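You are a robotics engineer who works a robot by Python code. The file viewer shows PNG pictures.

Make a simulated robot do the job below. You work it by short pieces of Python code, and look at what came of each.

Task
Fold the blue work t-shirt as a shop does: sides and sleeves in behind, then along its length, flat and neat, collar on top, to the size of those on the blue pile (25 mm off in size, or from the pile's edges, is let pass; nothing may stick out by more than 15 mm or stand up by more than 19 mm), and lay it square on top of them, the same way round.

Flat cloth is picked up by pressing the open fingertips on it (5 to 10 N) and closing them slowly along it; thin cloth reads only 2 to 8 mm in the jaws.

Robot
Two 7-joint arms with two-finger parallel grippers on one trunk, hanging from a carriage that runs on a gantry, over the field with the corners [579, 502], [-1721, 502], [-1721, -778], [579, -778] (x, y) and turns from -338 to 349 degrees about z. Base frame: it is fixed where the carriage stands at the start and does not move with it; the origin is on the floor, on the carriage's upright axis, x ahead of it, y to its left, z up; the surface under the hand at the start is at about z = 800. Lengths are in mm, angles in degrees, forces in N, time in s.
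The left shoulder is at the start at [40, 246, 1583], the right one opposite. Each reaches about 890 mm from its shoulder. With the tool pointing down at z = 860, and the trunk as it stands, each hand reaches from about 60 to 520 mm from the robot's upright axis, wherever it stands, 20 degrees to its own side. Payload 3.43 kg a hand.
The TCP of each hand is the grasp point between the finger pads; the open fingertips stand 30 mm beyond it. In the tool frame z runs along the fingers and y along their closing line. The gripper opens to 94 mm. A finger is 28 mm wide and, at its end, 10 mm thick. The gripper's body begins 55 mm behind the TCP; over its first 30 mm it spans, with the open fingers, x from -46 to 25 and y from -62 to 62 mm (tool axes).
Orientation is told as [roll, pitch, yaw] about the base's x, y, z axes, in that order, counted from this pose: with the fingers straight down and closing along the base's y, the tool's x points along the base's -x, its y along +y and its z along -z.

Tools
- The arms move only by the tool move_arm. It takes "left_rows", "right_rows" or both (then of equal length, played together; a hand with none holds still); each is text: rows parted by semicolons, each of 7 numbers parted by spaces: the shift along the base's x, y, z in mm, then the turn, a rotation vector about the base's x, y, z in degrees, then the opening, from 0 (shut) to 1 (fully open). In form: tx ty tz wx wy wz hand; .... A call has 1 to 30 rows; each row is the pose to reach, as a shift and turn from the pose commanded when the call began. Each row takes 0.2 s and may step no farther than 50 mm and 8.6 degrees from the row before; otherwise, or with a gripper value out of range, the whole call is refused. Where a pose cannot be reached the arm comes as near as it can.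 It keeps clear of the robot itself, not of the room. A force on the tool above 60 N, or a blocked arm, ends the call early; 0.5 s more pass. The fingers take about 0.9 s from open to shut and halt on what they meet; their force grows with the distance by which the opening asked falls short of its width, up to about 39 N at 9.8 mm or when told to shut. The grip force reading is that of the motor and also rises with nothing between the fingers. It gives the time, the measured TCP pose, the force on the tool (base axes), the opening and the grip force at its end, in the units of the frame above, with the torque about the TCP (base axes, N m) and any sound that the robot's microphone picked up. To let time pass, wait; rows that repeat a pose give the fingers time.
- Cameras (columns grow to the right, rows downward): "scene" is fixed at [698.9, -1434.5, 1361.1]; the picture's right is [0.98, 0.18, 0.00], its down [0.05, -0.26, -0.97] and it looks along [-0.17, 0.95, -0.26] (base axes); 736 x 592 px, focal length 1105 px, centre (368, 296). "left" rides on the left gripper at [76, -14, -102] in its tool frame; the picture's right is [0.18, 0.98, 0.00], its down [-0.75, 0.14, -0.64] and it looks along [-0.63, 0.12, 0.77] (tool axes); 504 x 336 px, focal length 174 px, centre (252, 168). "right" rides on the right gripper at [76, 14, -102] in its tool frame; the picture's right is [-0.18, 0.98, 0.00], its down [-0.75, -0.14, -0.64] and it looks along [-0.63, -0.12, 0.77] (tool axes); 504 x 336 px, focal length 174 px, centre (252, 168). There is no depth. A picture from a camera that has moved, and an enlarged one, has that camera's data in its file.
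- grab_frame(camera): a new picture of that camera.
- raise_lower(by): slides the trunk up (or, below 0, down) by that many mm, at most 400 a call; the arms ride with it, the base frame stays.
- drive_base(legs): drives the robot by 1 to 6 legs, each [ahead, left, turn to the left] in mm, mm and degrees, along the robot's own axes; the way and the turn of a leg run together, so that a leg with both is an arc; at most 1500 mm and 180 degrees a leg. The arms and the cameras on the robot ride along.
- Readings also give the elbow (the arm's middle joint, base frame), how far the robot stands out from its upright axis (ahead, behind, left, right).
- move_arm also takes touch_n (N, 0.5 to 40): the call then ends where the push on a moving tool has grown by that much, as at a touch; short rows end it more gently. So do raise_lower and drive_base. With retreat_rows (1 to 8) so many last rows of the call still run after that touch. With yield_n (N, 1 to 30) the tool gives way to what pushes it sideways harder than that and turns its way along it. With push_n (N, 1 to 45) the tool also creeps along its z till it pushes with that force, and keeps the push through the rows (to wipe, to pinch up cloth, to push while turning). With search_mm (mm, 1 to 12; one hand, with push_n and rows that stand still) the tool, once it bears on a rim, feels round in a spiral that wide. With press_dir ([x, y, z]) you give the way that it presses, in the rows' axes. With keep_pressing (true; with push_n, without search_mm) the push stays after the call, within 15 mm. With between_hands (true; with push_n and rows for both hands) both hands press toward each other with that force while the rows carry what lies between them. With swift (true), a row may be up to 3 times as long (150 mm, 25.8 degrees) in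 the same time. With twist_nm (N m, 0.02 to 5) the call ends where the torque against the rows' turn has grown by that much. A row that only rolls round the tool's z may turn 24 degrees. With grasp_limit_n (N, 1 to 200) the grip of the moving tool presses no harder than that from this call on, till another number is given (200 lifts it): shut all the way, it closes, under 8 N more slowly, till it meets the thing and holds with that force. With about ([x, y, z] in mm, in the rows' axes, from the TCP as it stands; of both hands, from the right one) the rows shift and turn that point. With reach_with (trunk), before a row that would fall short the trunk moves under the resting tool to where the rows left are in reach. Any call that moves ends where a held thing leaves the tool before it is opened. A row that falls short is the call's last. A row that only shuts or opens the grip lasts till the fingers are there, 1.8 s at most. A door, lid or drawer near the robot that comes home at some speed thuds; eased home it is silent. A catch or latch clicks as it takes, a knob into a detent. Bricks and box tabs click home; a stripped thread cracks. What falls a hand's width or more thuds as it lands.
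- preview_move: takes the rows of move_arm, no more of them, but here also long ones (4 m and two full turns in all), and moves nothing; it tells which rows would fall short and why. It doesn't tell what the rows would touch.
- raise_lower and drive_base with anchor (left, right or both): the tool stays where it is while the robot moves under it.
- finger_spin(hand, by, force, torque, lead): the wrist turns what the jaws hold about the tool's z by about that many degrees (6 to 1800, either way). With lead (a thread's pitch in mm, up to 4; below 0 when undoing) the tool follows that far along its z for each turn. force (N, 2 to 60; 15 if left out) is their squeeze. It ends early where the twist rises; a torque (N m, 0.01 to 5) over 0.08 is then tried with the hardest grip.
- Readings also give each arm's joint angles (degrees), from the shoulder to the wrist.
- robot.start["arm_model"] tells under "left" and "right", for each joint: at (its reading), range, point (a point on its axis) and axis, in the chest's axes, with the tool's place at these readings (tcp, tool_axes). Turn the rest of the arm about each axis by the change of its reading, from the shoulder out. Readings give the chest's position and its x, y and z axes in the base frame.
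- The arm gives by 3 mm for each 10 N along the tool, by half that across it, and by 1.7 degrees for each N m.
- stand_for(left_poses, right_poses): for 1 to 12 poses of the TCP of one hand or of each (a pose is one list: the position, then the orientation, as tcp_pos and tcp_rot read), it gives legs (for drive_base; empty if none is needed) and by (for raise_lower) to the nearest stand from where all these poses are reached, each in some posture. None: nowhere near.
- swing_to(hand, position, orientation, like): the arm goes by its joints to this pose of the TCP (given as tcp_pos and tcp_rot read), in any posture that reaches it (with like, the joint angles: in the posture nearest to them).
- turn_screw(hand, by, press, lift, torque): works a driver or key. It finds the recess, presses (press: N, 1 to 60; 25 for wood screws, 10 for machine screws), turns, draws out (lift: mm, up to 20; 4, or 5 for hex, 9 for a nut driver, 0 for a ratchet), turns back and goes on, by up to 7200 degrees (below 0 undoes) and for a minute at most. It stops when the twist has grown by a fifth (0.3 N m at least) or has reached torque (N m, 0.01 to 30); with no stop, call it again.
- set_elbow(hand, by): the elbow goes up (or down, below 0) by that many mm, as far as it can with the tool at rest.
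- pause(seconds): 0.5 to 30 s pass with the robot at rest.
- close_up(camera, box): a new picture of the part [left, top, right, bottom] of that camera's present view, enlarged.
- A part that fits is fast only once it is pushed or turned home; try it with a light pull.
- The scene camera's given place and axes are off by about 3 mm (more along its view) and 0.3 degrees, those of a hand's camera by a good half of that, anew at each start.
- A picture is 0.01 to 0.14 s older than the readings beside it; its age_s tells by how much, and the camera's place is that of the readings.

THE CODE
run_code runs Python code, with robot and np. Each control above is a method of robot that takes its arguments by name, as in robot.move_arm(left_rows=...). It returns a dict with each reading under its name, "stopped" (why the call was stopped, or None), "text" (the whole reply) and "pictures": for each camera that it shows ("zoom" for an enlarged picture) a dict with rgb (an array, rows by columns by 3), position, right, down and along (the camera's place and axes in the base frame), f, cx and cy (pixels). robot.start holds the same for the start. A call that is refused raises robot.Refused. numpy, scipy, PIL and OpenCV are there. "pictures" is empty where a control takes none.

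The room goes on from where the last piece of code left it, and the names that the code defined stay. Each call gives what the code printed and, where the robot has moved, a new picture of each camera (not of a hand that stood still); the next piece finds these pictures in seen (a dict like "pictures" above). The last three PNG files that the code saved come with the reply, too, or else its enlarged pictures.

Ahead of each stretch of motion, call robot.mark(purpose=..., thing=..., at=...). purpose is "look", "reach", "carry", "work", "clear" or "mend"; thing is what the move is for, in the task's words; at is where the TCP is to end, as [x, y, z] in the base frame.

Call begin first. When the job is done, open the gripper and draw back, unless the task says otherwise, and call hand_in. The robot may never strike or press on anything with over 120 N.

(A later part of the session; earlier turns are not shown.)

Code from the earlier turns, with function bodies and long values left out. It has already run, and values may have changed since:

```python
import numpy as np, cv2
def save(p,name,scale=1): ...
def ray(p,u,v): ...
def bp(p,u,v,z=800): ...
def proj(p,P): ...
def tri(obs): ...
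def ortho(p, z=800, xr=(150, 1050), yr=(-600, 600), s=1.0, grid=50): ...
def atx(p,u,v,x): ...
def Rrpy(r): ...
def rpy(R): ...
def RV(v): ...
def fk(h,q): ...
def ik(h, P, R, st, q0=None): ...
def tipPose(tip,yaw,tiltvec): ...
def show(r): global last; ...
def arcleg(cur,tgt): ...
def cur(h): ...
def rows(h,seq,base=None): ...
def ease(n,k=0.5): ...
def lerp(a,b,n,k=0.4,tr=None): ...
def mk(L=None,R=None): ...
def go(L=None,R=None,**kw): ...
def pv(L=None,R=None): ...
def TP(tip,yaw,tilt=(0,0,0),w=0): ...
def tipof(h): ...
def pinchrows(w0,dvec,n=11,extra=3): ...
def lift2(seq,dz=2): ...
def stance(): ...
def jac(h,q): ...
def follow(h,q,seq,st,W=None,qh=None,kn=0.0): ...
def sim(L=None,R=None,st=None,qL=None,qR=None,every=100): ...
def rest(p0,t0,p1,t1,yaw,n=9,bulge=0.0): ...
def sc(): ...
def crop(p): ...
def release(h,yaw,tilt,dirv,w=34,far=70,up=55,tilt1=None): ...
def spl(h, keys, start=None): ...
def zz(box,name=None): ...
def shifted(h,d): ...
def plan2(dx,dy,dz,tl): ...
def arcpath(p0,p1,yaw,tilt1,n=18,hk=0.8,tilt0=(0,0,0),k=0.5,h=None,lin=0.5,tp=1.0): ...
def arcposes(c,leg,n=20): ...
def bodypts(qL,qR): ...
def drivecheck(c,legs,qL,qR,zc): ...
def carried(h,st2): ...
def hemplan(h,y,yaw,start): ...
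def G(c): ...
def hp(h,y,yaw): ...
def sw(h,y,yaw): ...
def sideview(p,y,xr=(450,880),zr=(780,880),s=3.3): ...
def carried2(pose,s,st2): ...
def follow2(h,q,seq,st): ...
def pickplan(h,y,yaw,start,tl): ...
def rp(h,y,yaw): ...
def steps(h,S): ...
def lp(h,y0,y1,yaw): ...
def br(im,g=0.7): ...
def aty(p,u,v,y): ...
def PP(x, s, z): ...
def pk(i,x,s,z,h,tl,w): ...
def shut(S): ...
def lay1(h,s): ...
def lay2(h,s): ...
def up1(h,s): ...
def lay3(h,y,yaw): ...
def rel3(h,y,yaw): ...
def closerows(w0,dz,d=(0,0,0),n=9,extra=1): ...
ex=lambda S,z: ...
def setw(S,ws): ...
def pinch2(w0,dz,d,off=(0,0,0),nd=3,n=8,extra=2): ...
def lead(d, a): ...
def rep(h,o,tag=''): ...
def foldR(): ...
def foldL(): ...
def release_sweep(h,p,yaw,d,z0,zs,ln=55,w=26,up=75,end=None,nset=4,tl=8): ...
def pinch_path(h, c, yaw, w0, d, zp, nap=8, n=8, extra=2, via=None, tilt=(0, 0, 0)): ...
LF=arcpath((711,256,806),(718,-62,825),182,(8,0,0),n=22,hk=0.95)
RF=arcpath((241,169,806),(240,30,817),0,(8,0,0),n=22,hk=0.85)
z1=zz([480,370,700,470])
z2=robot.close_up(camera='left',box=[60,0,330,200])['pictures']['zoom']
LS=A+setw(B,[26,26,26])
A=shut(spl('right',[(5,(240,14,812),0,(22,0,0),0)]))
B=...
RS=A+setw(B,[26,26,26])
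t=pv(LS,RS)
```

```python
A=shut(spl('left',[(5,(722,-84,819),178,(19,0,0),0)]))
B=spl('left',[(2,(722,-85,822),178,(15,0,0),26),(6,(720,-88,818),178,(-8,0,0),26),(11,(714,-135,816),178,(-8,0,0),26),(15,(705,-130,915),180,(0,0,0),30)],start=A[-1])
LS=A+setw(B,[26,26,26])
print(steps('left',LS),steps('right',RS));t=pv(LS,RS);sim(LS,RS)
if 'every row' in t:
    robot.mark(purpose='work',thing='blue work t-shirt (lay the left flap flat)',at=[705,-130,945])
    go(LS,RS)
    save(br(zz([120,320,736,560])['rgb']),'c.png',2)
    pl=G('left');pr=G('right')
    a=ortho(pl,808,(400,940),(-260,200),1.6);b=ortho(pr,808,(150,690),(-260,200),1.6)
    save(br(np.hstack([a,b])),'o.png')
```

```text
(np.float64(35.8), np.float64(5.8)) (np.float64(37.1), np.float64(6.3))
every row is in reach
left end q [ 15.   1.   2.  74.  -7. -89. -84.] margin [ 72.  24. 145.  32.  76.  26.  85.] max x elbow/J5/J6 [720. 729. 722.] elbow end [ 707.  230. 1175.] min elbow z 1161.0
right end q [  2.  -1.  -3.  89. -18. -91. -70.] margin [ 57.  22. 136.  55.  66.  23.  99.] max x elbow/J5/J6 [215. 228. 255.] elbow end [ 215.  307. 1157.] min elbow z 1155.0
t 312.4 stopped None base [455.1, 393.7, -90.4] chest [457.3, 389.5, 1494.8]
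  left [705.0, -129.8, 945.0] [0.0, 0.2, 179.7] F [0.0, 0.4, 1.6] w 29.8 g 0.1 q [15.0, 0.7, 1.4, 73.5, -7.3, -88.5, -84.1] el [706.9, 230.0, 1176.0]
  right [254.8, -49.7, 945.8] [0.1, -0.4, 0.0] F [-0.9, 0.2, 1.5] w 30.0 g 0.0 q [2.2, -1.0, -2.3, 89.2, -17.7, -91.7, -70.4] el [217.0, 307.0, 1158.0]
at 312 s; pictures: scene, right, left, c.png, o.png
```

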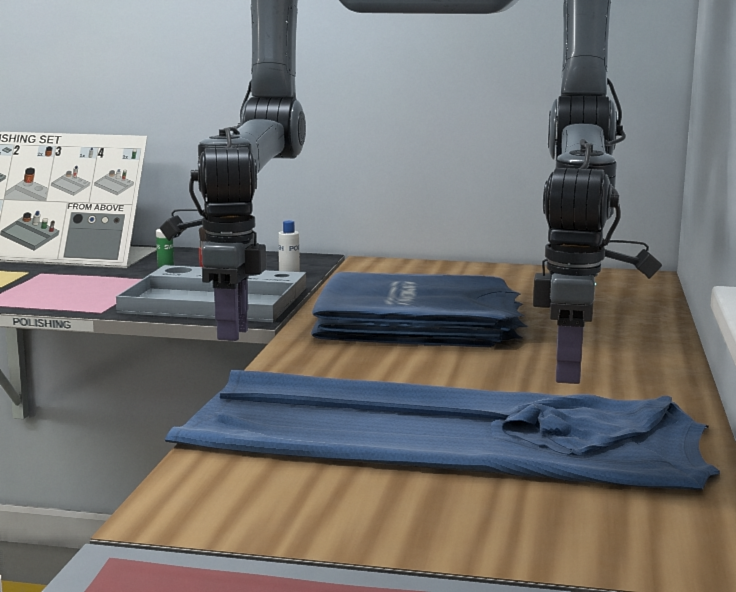

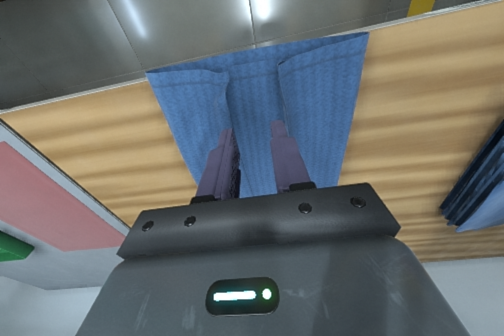

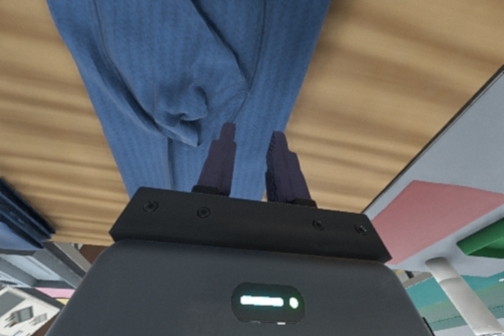

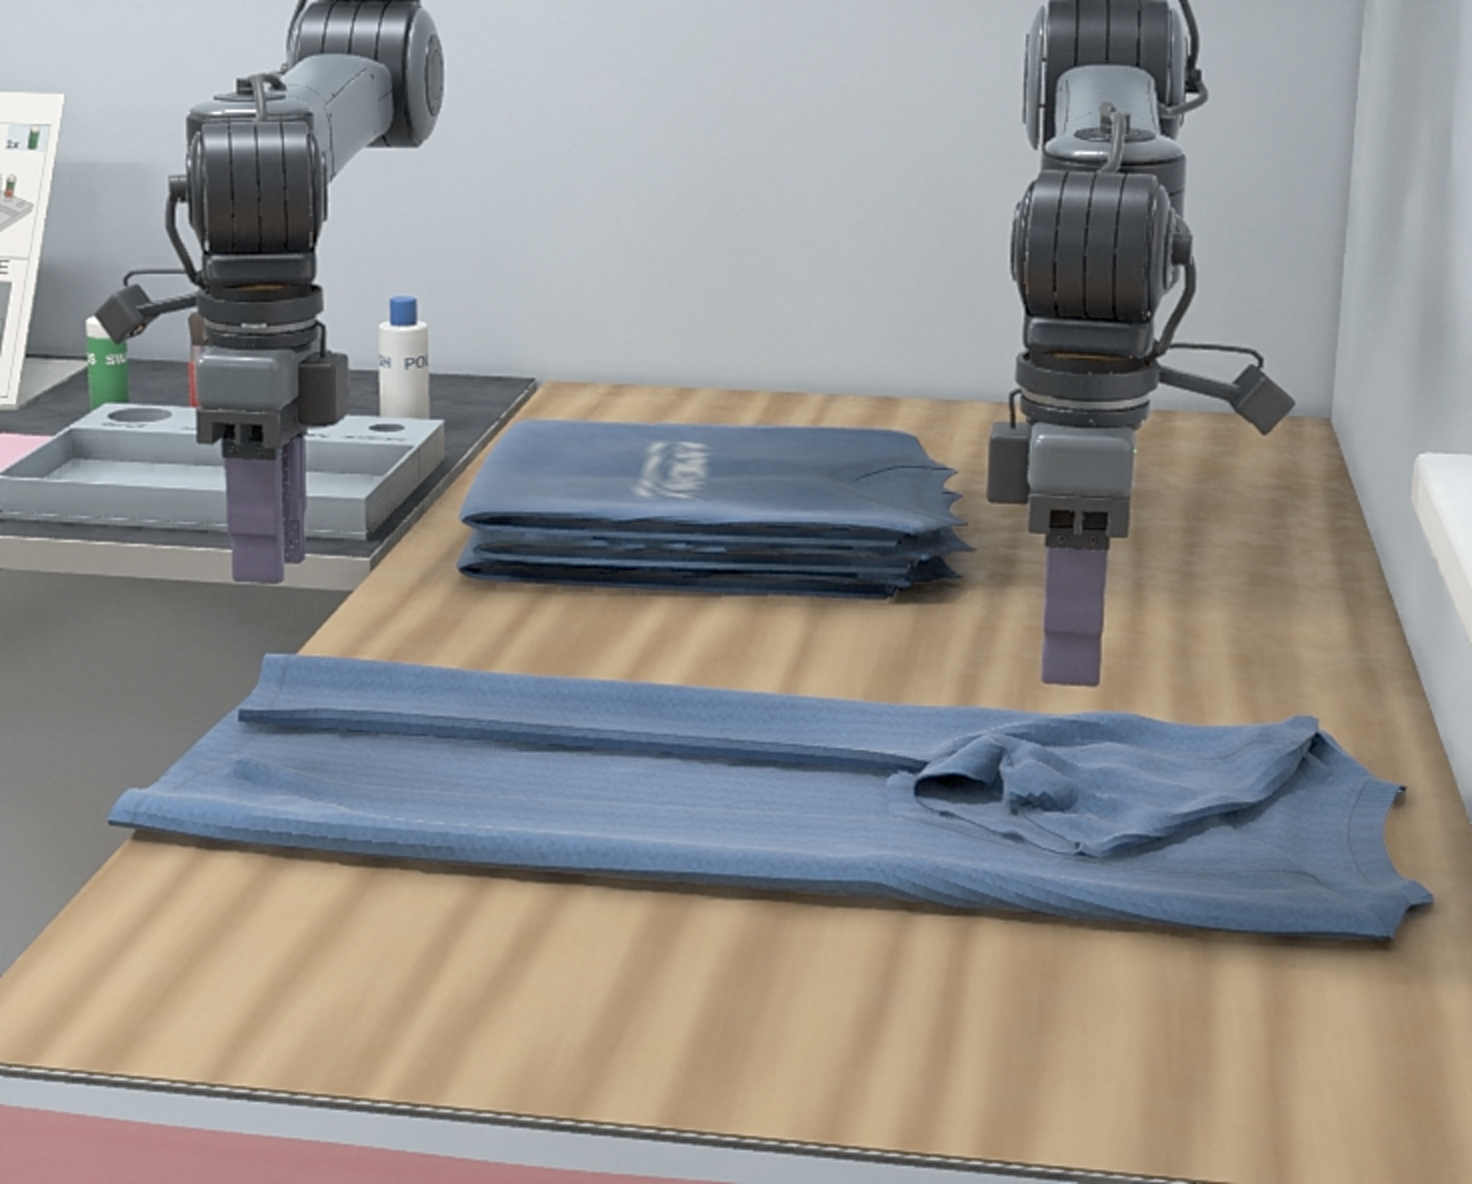

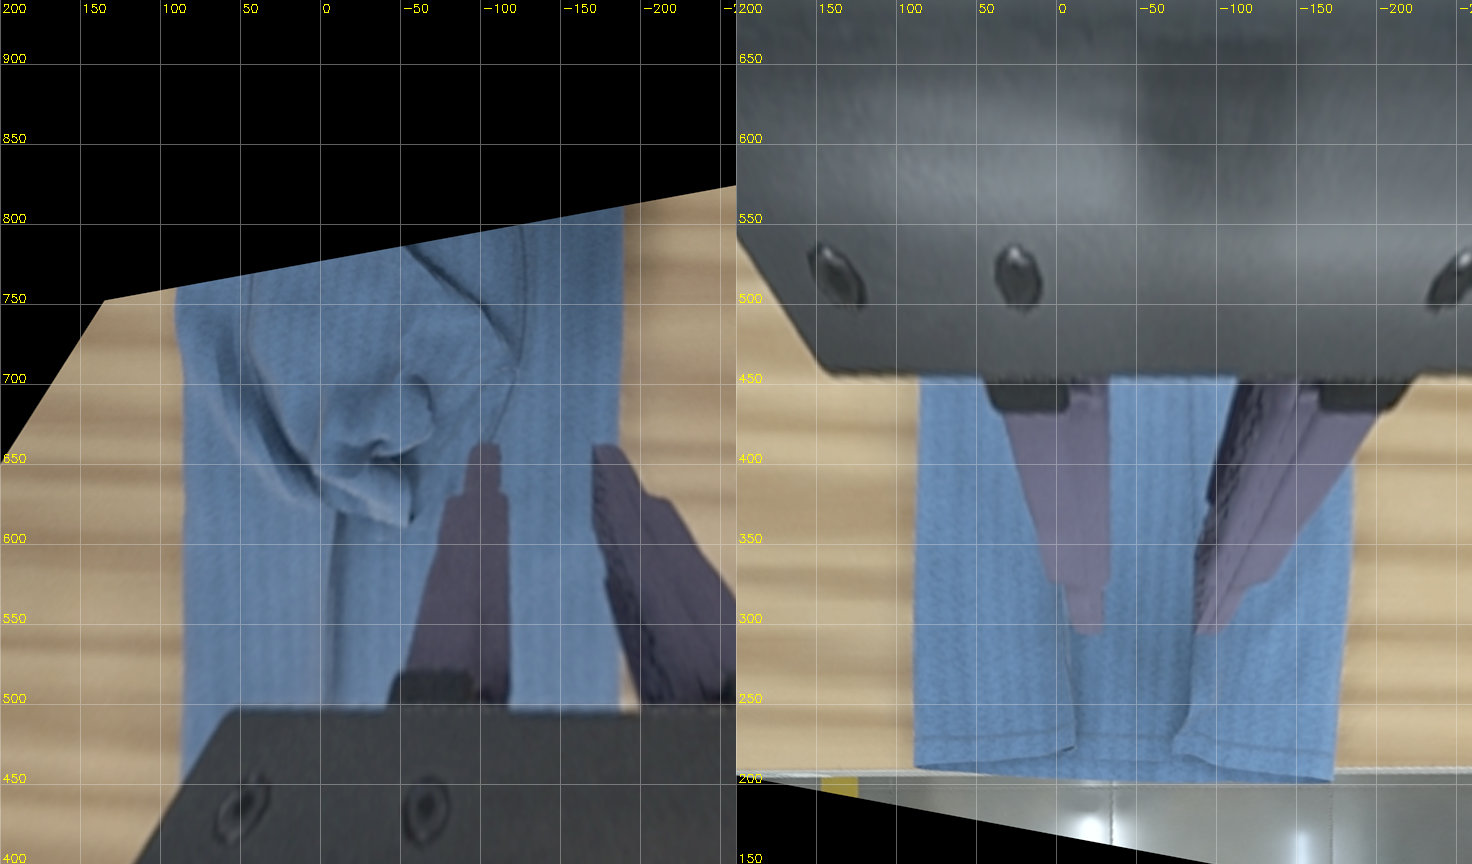

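```python
z1=zz([485,380,685,470]);z2=robot.close_up(camera='left',box=[80,10,280,170])['pictures']['zoom']
save(br(z1['rgb']),'a.png',2);save(br(z2['rgb']),'b.png',2.5)
save(br(ortho(z2,818,(580,790),(-150,110),4,grid=25)),'o.png')
```

```text
at 312 s; pictures: a.png, b.png, o.png
```

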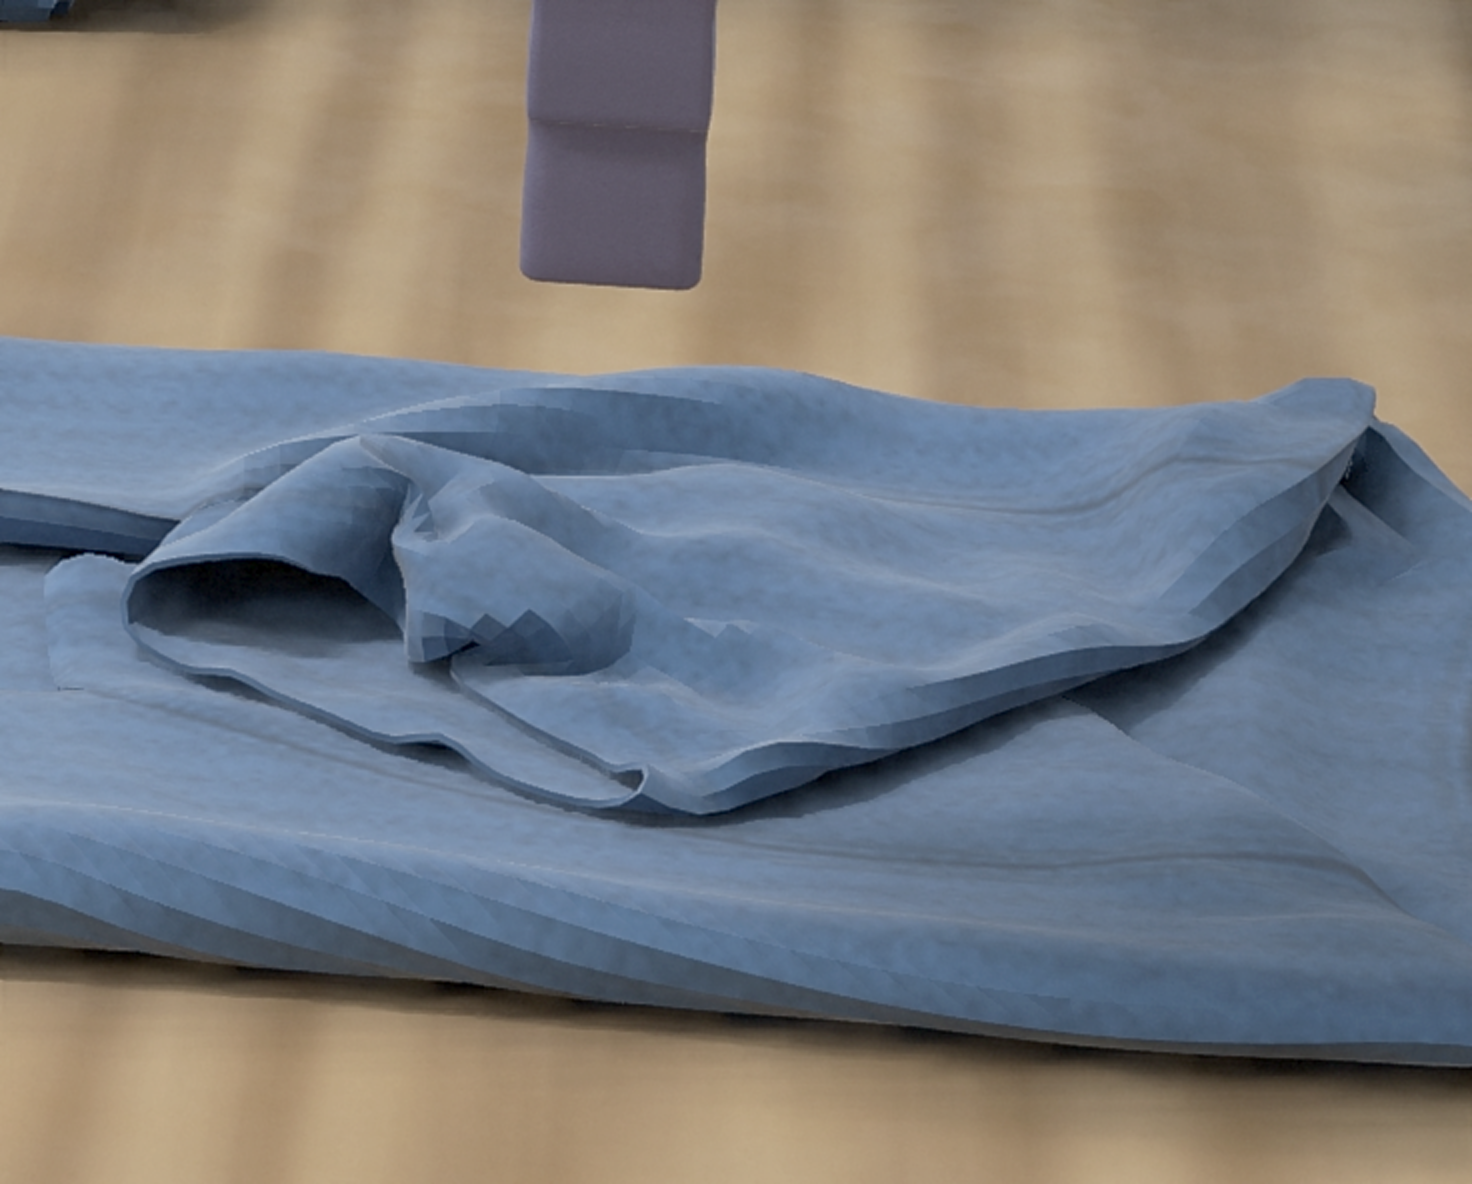

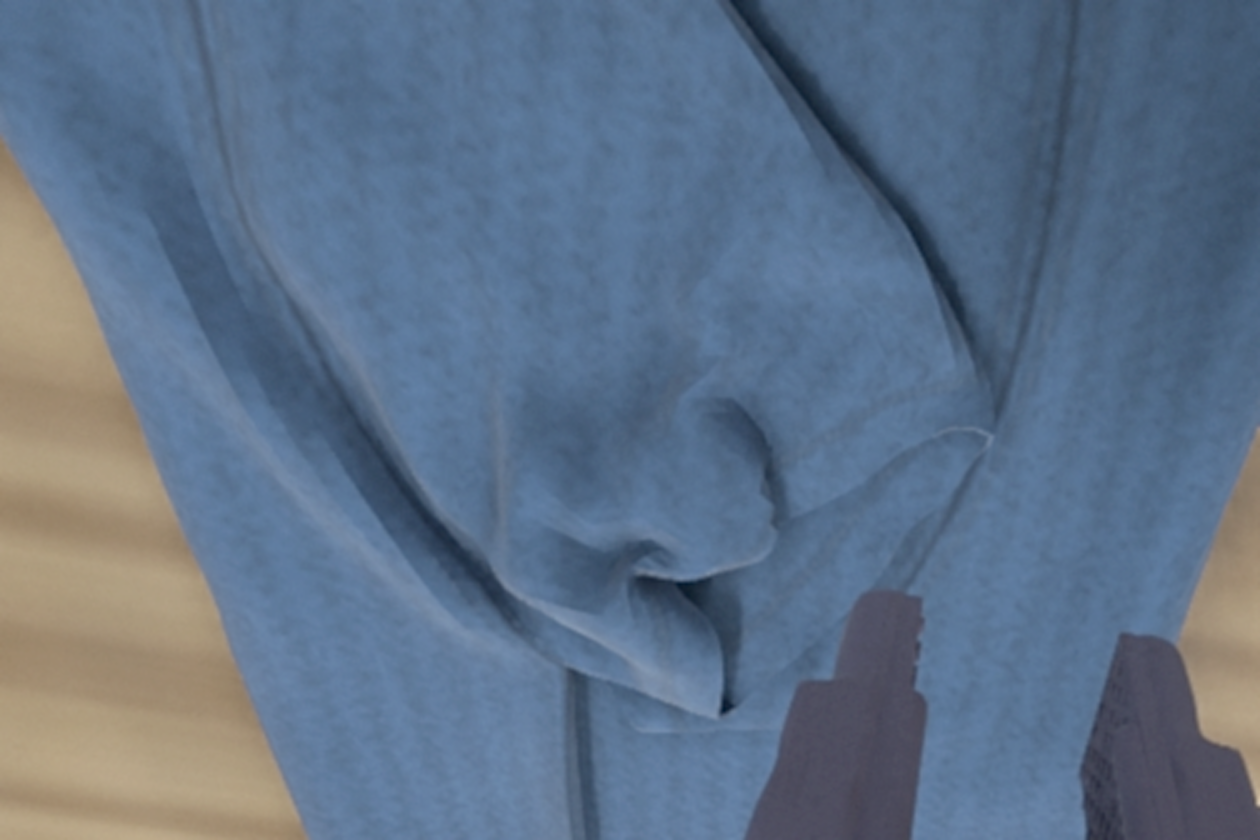

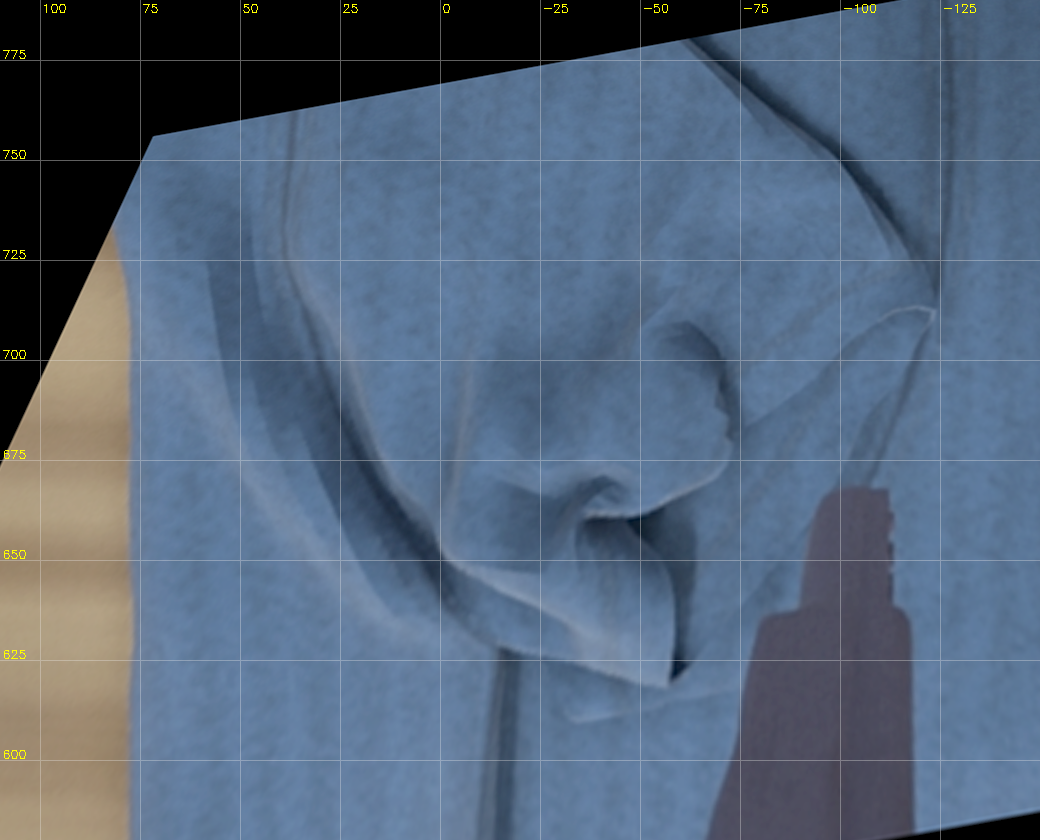

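```python
d=(-0.5,-0.866);tl=lead(d,9)
LS=spl('left',[(6,(716,18,850),152,tl,0),(8,(708,2,817),152,tl,0),(11,(690,-29,814),152,tl,0),(18,(645,-107,813),152,tl,0),(22,(625,-120,900),170,(0,0,0),0)])
LS=setw(LS,[10,0,0,0,0,0])
print(steps('left',LS));t=pv(LS,None);sim(LS,None)
if 'every row' in t:
    robot.mark(purpose='work',thing='blue work t-shirt (smooth the left sleeve)',at=[625,-120,930])
    go(LS,None)
    z1=zz([485,380,685,470]);z2=robot.close_up(camera='left',box=[60,0,300,170])['pictures']['zoom']
    save(br(z1['rgb']),'a.png',2);save(br(z2['rgb']),'b.png',2)
```

```text
(np.float64(46.7), np.float64(5.0))
every row is in reach
left end q [ 14.  -2.  -9.  72.  -0. -86. -90.] margin [ 53.  21. 137.  49.  59.  27.  69.] max x elbow/J5/J6 [719. 754. 733.] elbow end [ 684.  233. 1175.] min elbow z 1155.0
t 317.3 stopped None base [455.1, 393.7, -90.4] chest [457.4, 389.7, 1495.2]
  left [624.9, -119.2, 930.3] [0.1, -0.2, 170.3] F [-0.7, 0.0, 0.6] w 0.0 g 29.4 q [14.3, -2.2, -8.3, 71.8, -2.0, -86.2, -88.6] el [685.0, 234.0, 1175.0]
  right [255.1, -49.8, 945.2] [0.1, -0.4, 0.0] F [0.9, -0.8, 0.1] w 30.0 g 0.1 q [2.3, -0.9, -2.4, 89.0, -17.7, -91.5, -70.4] el [217.0, 307.0, 1158.0]
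at 317 s; pictures: scene, left, a.png, b.png
```

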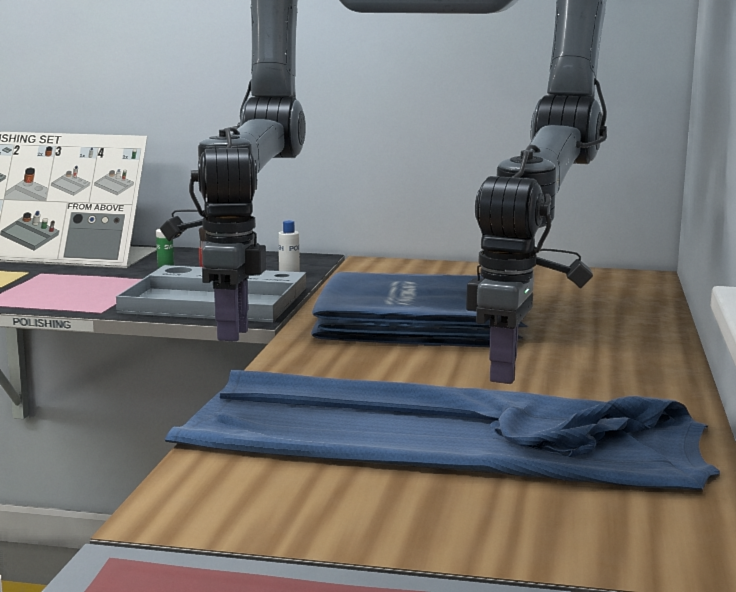

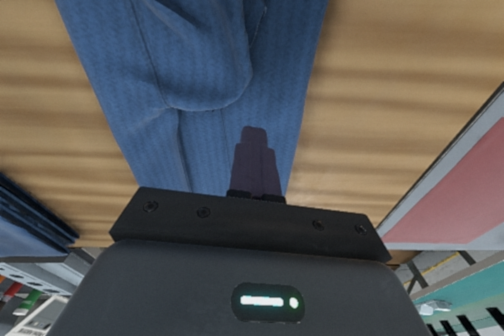

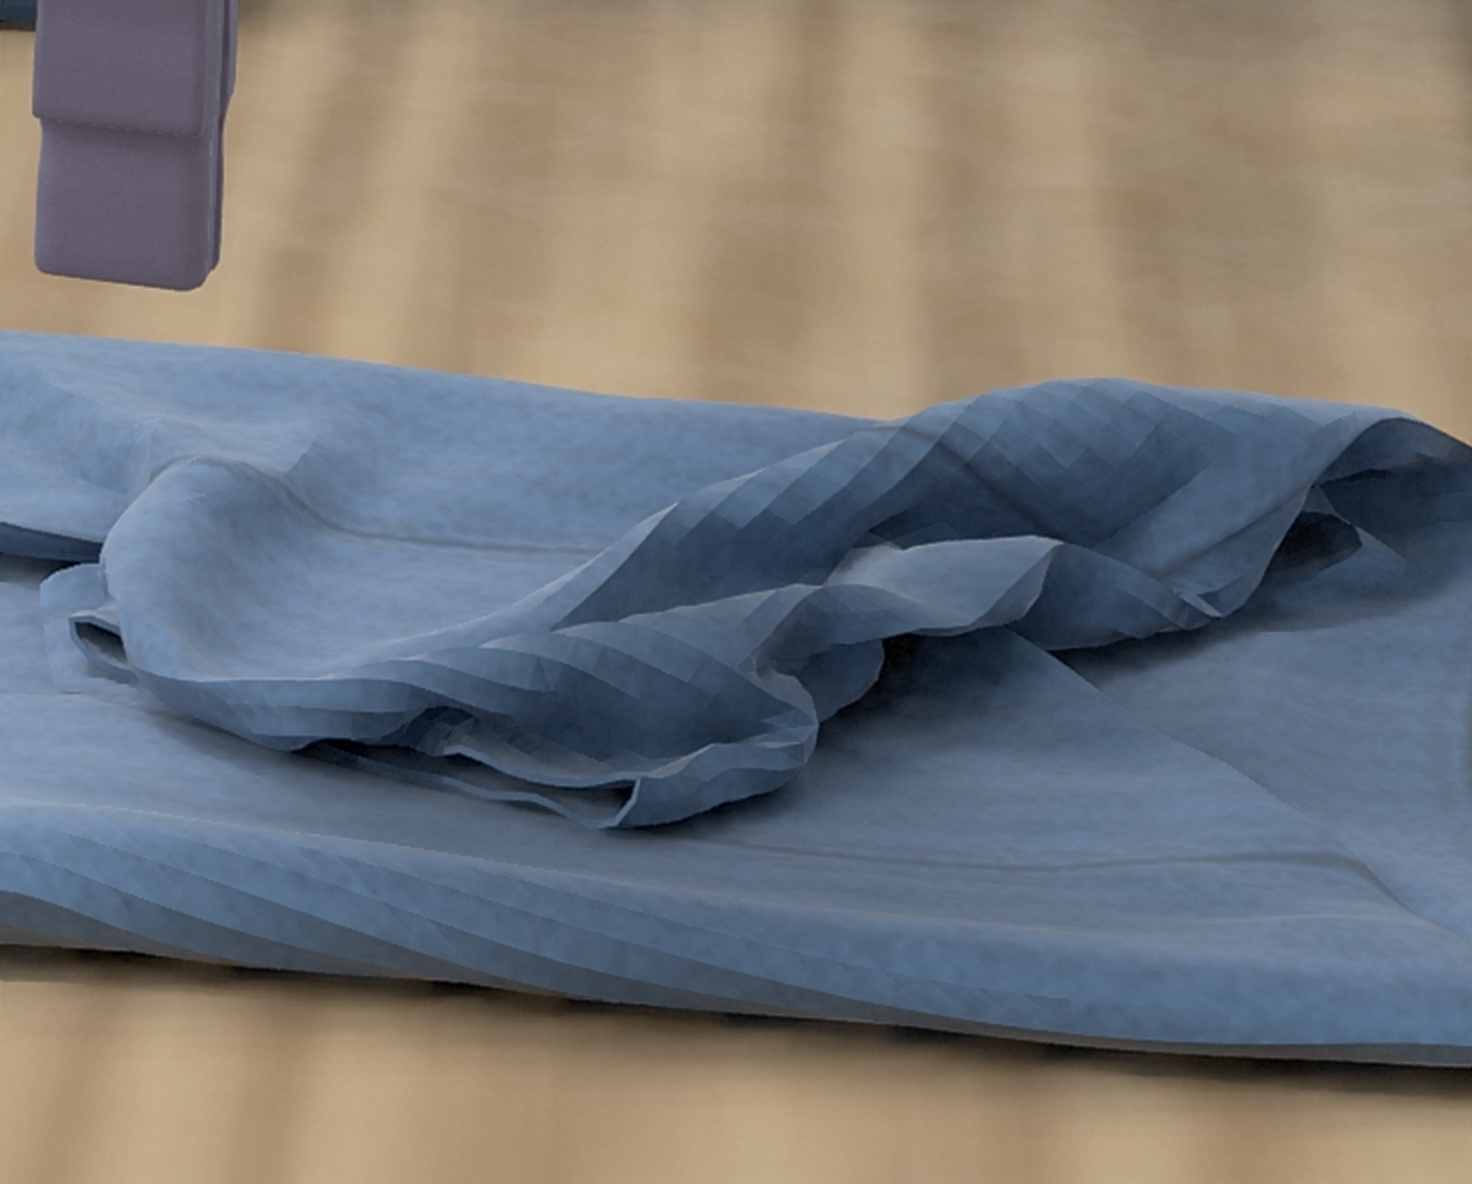

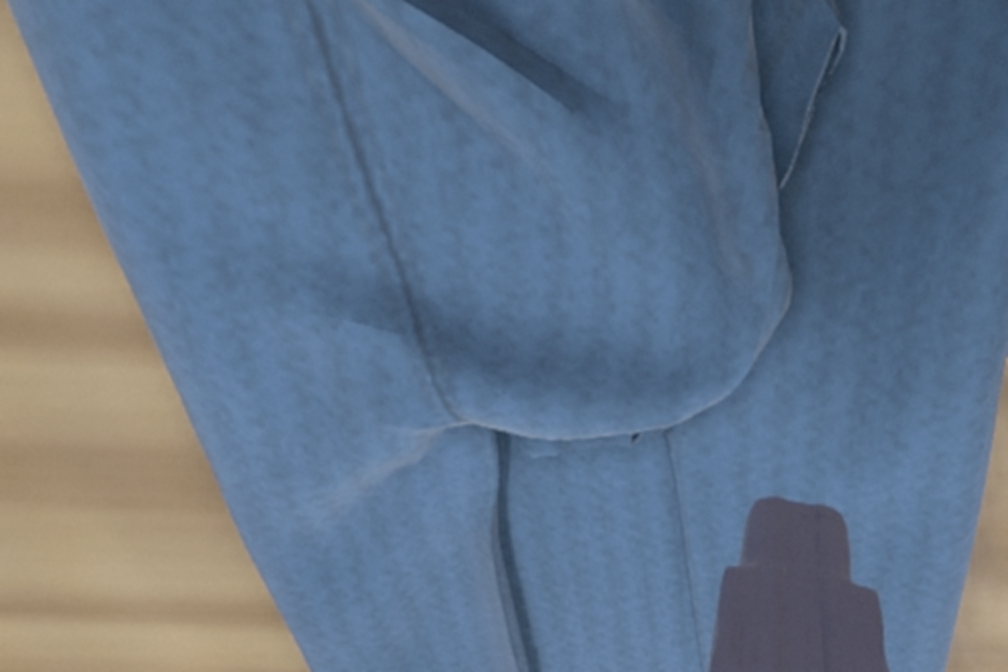

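```python
z1=zz([530,375,730,500]);save(br(z1['rgb']),'a.png',2)
pl=G('left');save(br(ortho(pl,815,(500,790),(-220,120),3,grid=25)),'o.png')
z2=robot.close_up(camera='left',box=[190,0,310,80])['pictures']['zoom'];save(br(z2['rgb']),'b.png',2)
```

```text
at 317 s; pictures: a.png, o.png, b.png
```

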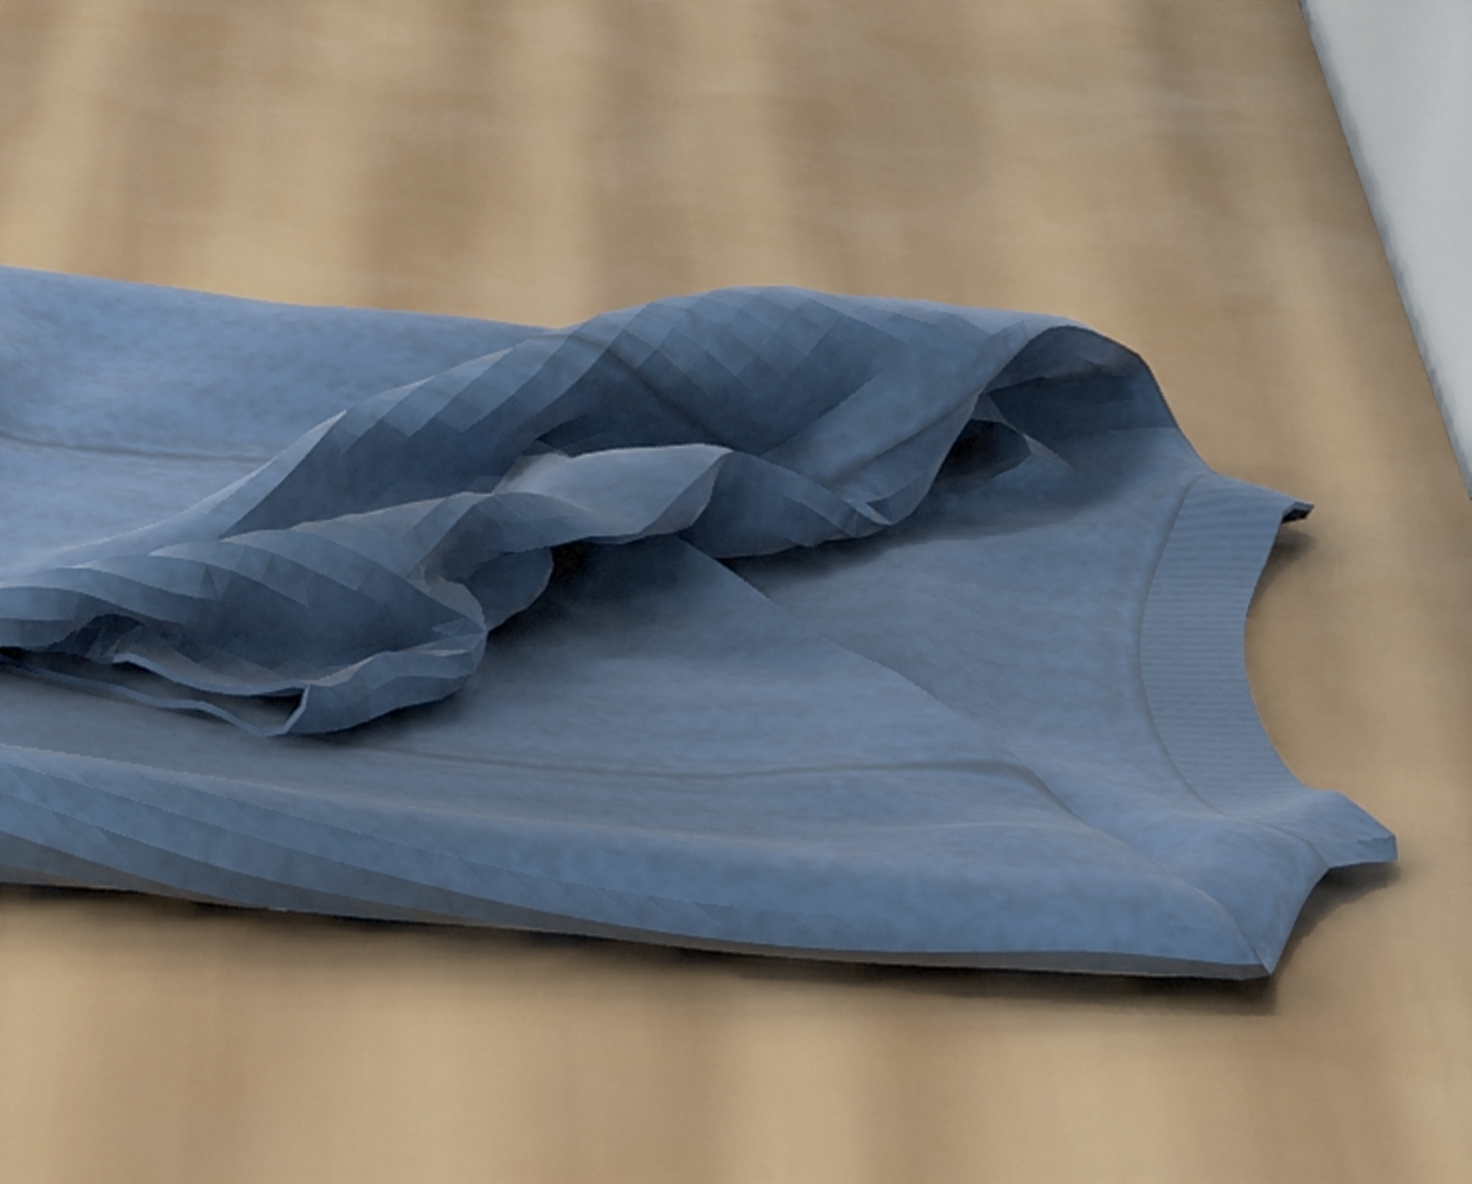

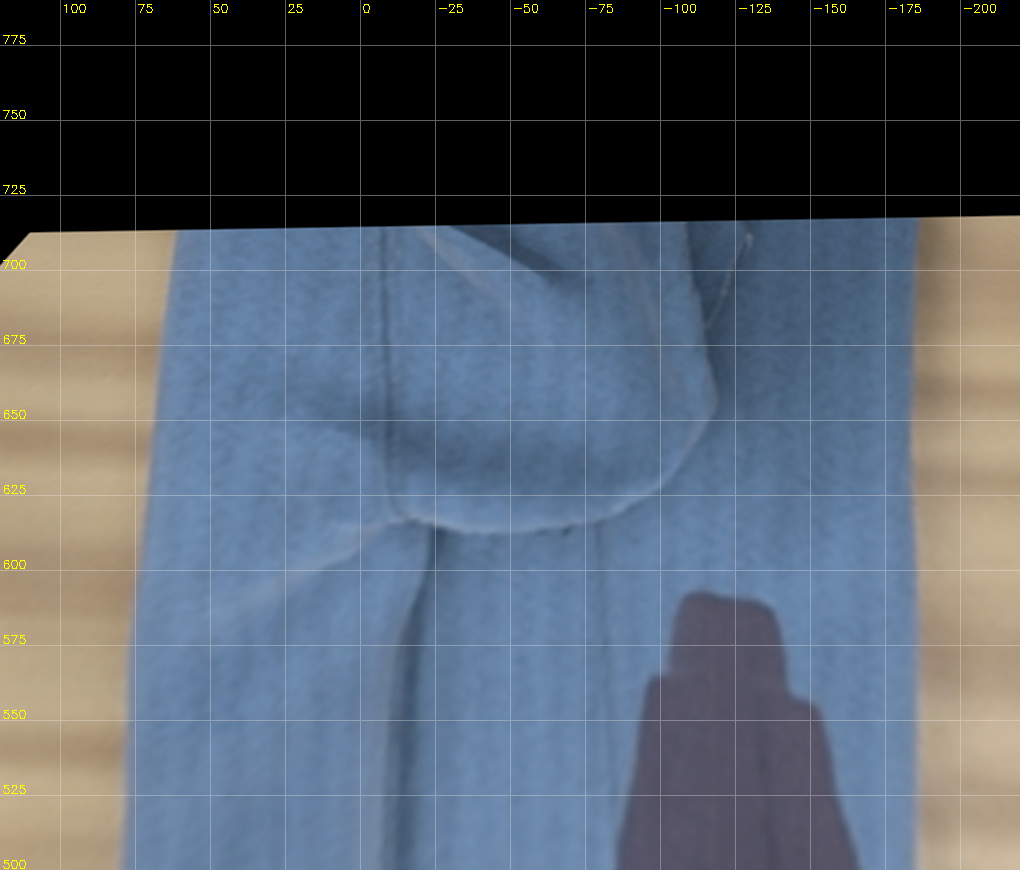

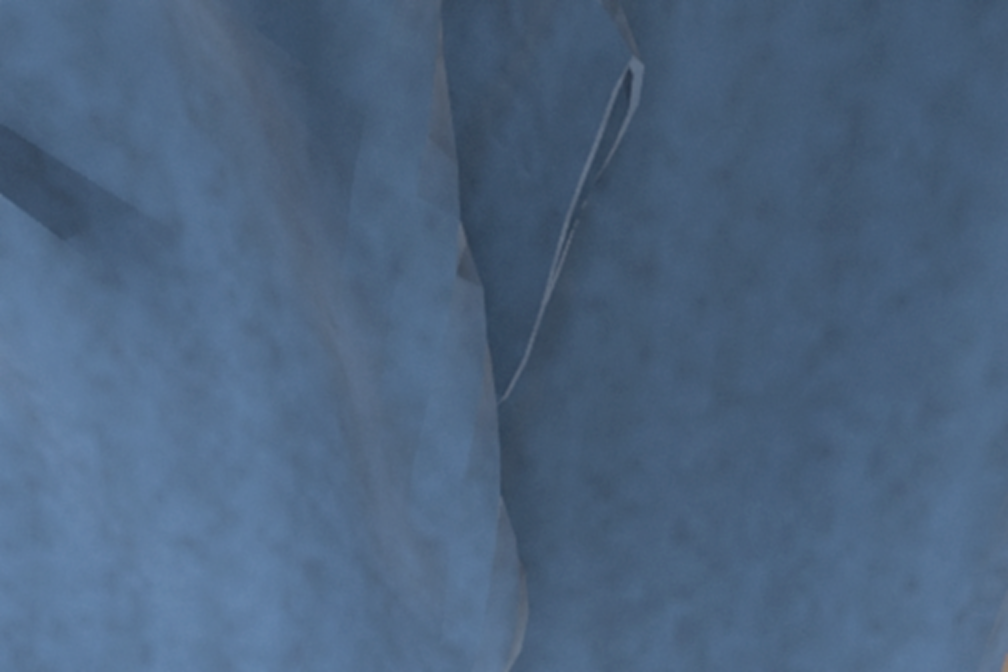

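```python
LS=spl('left',[(6,(706,-140,850),180,(0,0,0),30),(8,(711,-138,822),180,(0,0,0),30),(11,(712,-119,817),180,(0,0,0),30)])
LS=setw(LS,[15,30,30,30,30,30])
t=pv(LS,None)
if 'every row' in t:
    robot.mark(purpose='mend',thing='blue work t-shirt (left sleeve)',at=[712,-119,847])
    go(LS,None)
    z1=zz([530,390,650,480]);z2=robot.close_up(camera='left',box=[160,50,340,200])['pictures']['zoom']
    save(br(z1['rgb']),'a.png',1.4);save(br(z2['rgb']),'b.png',2)
```

```text
every row is in reach
t 319.9 stopped None base [455.1, 393.7, -90.4] chest [457.3, 389.5, 1495.3]
  left [711.6, -119.9, 846.5] [-0.1, 0.2, 179.9] F [0.1, 1.2, 0.5] w 30.0 g 0.0 q [18.4, 0.5, 1.1, 52.6, 0.3, -71.1, -91.1] el [706.0, 211.0, 1184.0]
  right [255.0, -50.2, 945.4] [0.1, -0.4, 0.0] F [-0.9, 0.1, 1.3] w 30.0 g 0.0 q [2.3, -0.9, -2.4, 89.0, -17.7, -91.5, -70.4] el [217.0, 307.0, 1158.0]
at 320 s; pictures: scene, left, a.png, b.png
```

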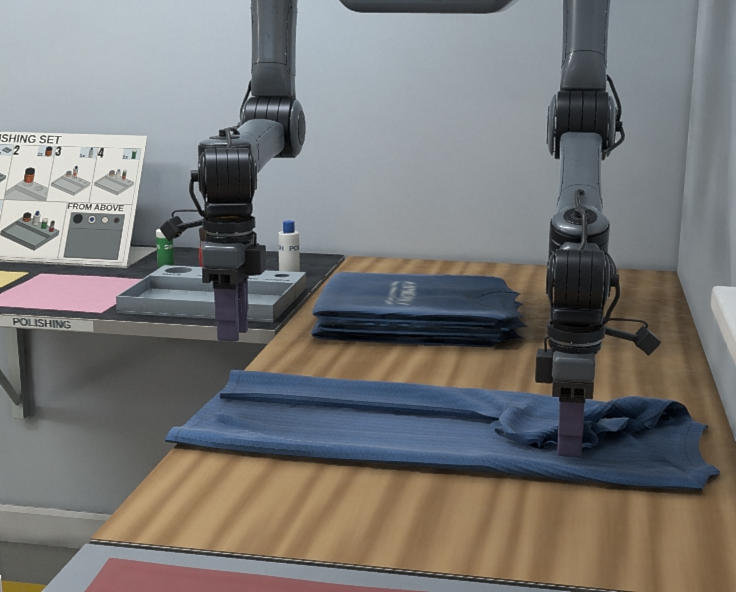

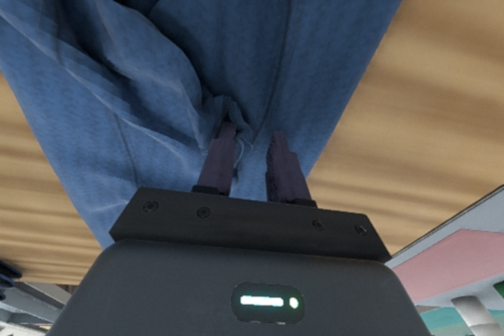

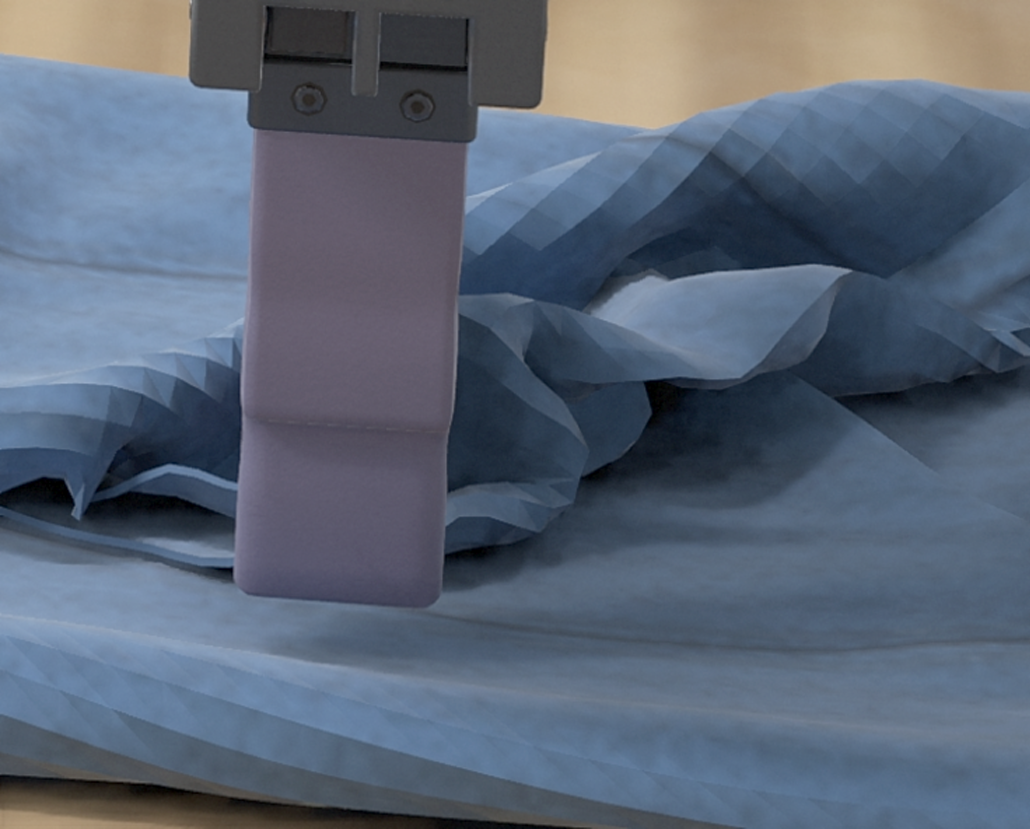

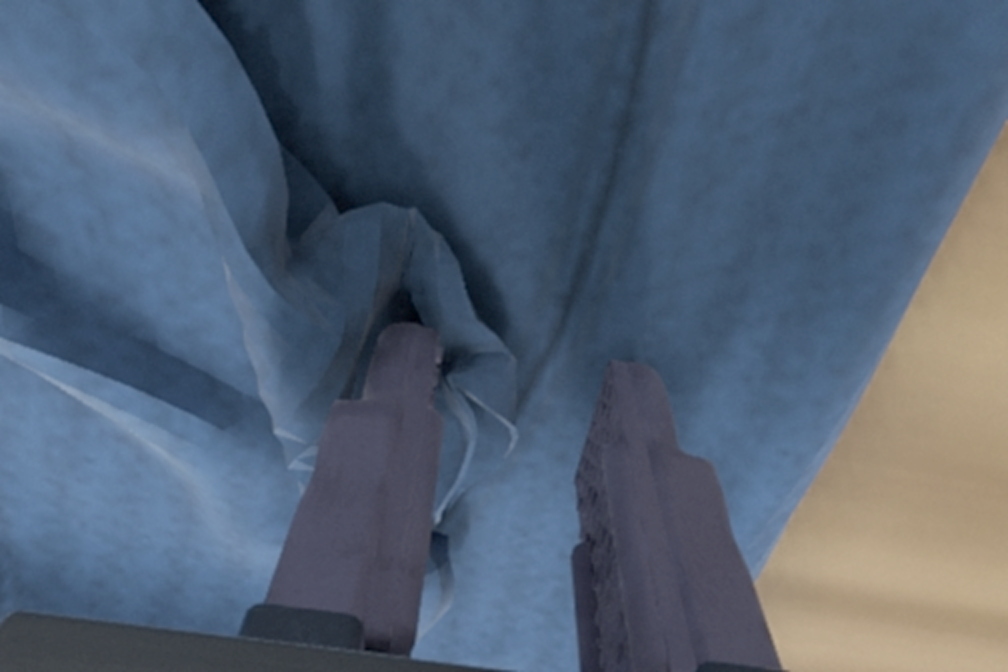

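```python
r=show(robot.move_arm(left_rows=pinch2(30,-6.5,(0,1,0),(4,1,0),nd=2,n=7),grasp_limit_n=20))
z2=robot.close_up(camera='left',box=[160,50,340,200])['pictures']['zoom'];save(br(z2['rgb']),'b.png',2)
```

```text
t 322.7 stopped None base [455.1, 393.7, -90.4] chest [457.3, 389.6, 1495.3]
  left [715.9, -106.9, 840.0] [-0.2, 0.2, 179.9] F [-0.3, -0.4, 1.3] w 2.8 g 20.1 q [16.2, 0.8, 1.5, 54.5, -0.3, -70.9, -91.1] el [708.0, 223.0, 1179.0]
  right [255.0, -50.0, 945.3] [0.1, -0.4, 0.0] F [-0.6, 0.4, 1.3] w 30.0 g 0.0 q [2.3, -0.9, -2.4, 89.0, -17.7, -91.5, -70.4] el [217.0, 307.0, 1158.0]
at 323 s; pictures: scene, left, b.png
```

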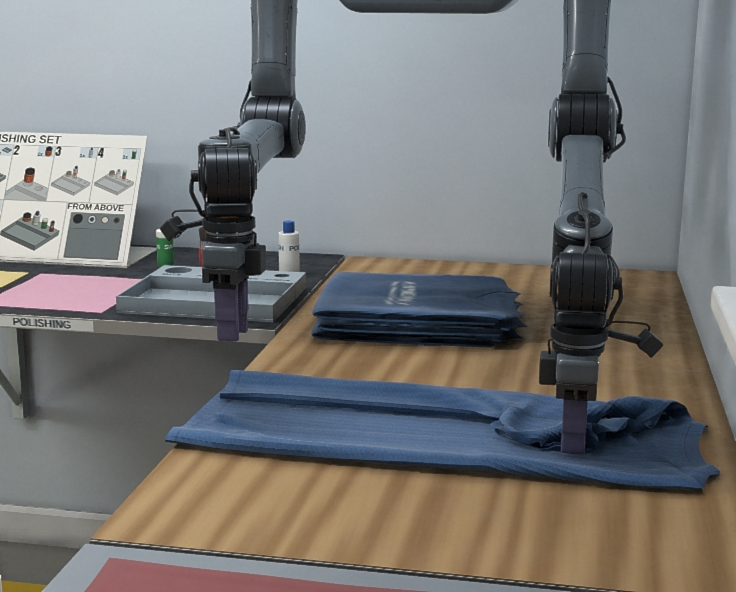

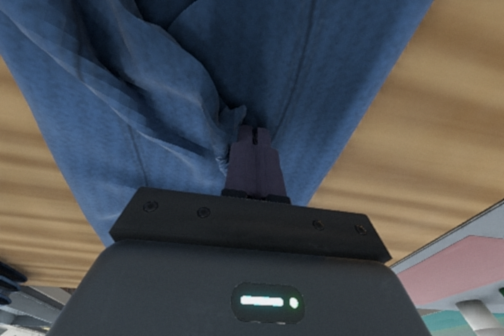

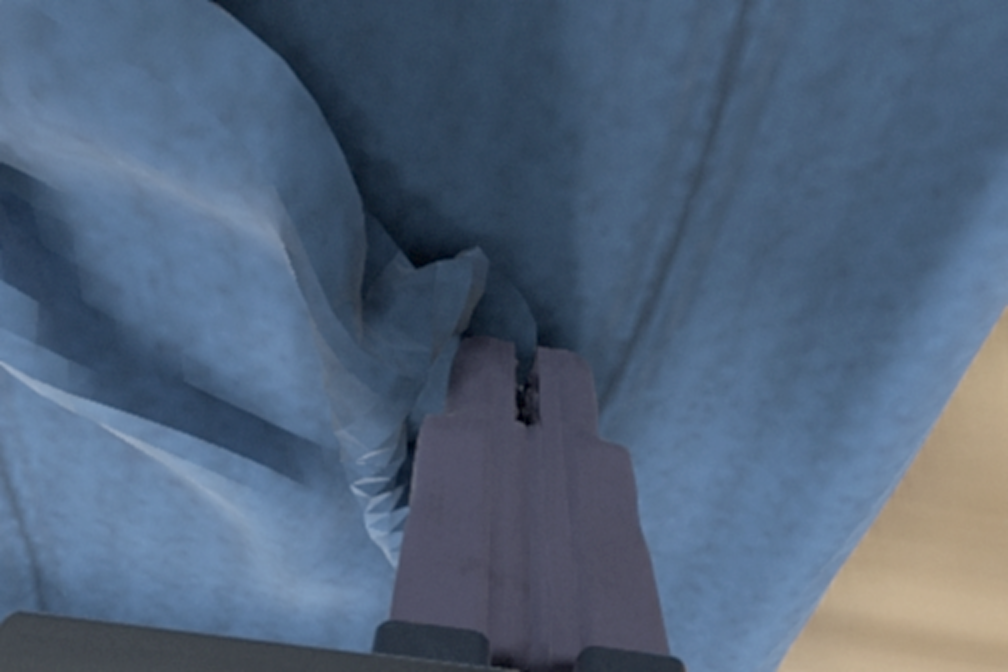

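```python
LS=shut(spl('left',[(5,(718,-70,895),180,(0,0,0),0),(11,(721,40,972),180,(0,0,0),0),(16,(721,135,962),180,(0,0,0),0)]))
print(steps('left',LS));t=pv(LS,None);sim(LS,None)
if 'every row' in t:
    robot.mark(purpose='mend',thing='blue work t-shirt (left sleeve)',at=[721,135,992])
    go(LS,None)
    z1=zz([420,240,736,500]);save(br(z1['rgb']),'a.png',2)
```

```text
(np.float64(25.4), np.float64(0.1))
every row is in reach
left end q [-31.  -3.   5. 125.  -2. -94. -94.] margin [ 35.  20. 142.  19.  82.  15.  78.] max x elbow/J5/J6 [707. 718. 721.] elbow end [ 688.  496. 1189.] min elbow z 1155.0
t 326.4 stopped None base [455.1, 393.7, -90.4] chest [457.3, 389.5, 1495.1]
  left [721.5, 135.4, 991.9] [0.1, -0.1, 179.9] F [0.7, -0.2, 0.9] w 2.8 g 20.3 q [-31.3, -3.0, 4.7, 125.1, 0.0, -93.6, -95.2] el [689.0, 497.0, 1190.0]
  right [255.0, -50.2, 945.4] [0.1, -0.4, 0.0] F [1.3, 0.7, 2.0] w 30.0 g 0.0 q [2.3, -0.9, -2.4, 89.0, -17.7, -91.5, -70.4] el [217.0, 307.0, 1158.0]
at 327 s; pictures: scene, left, a.png
```

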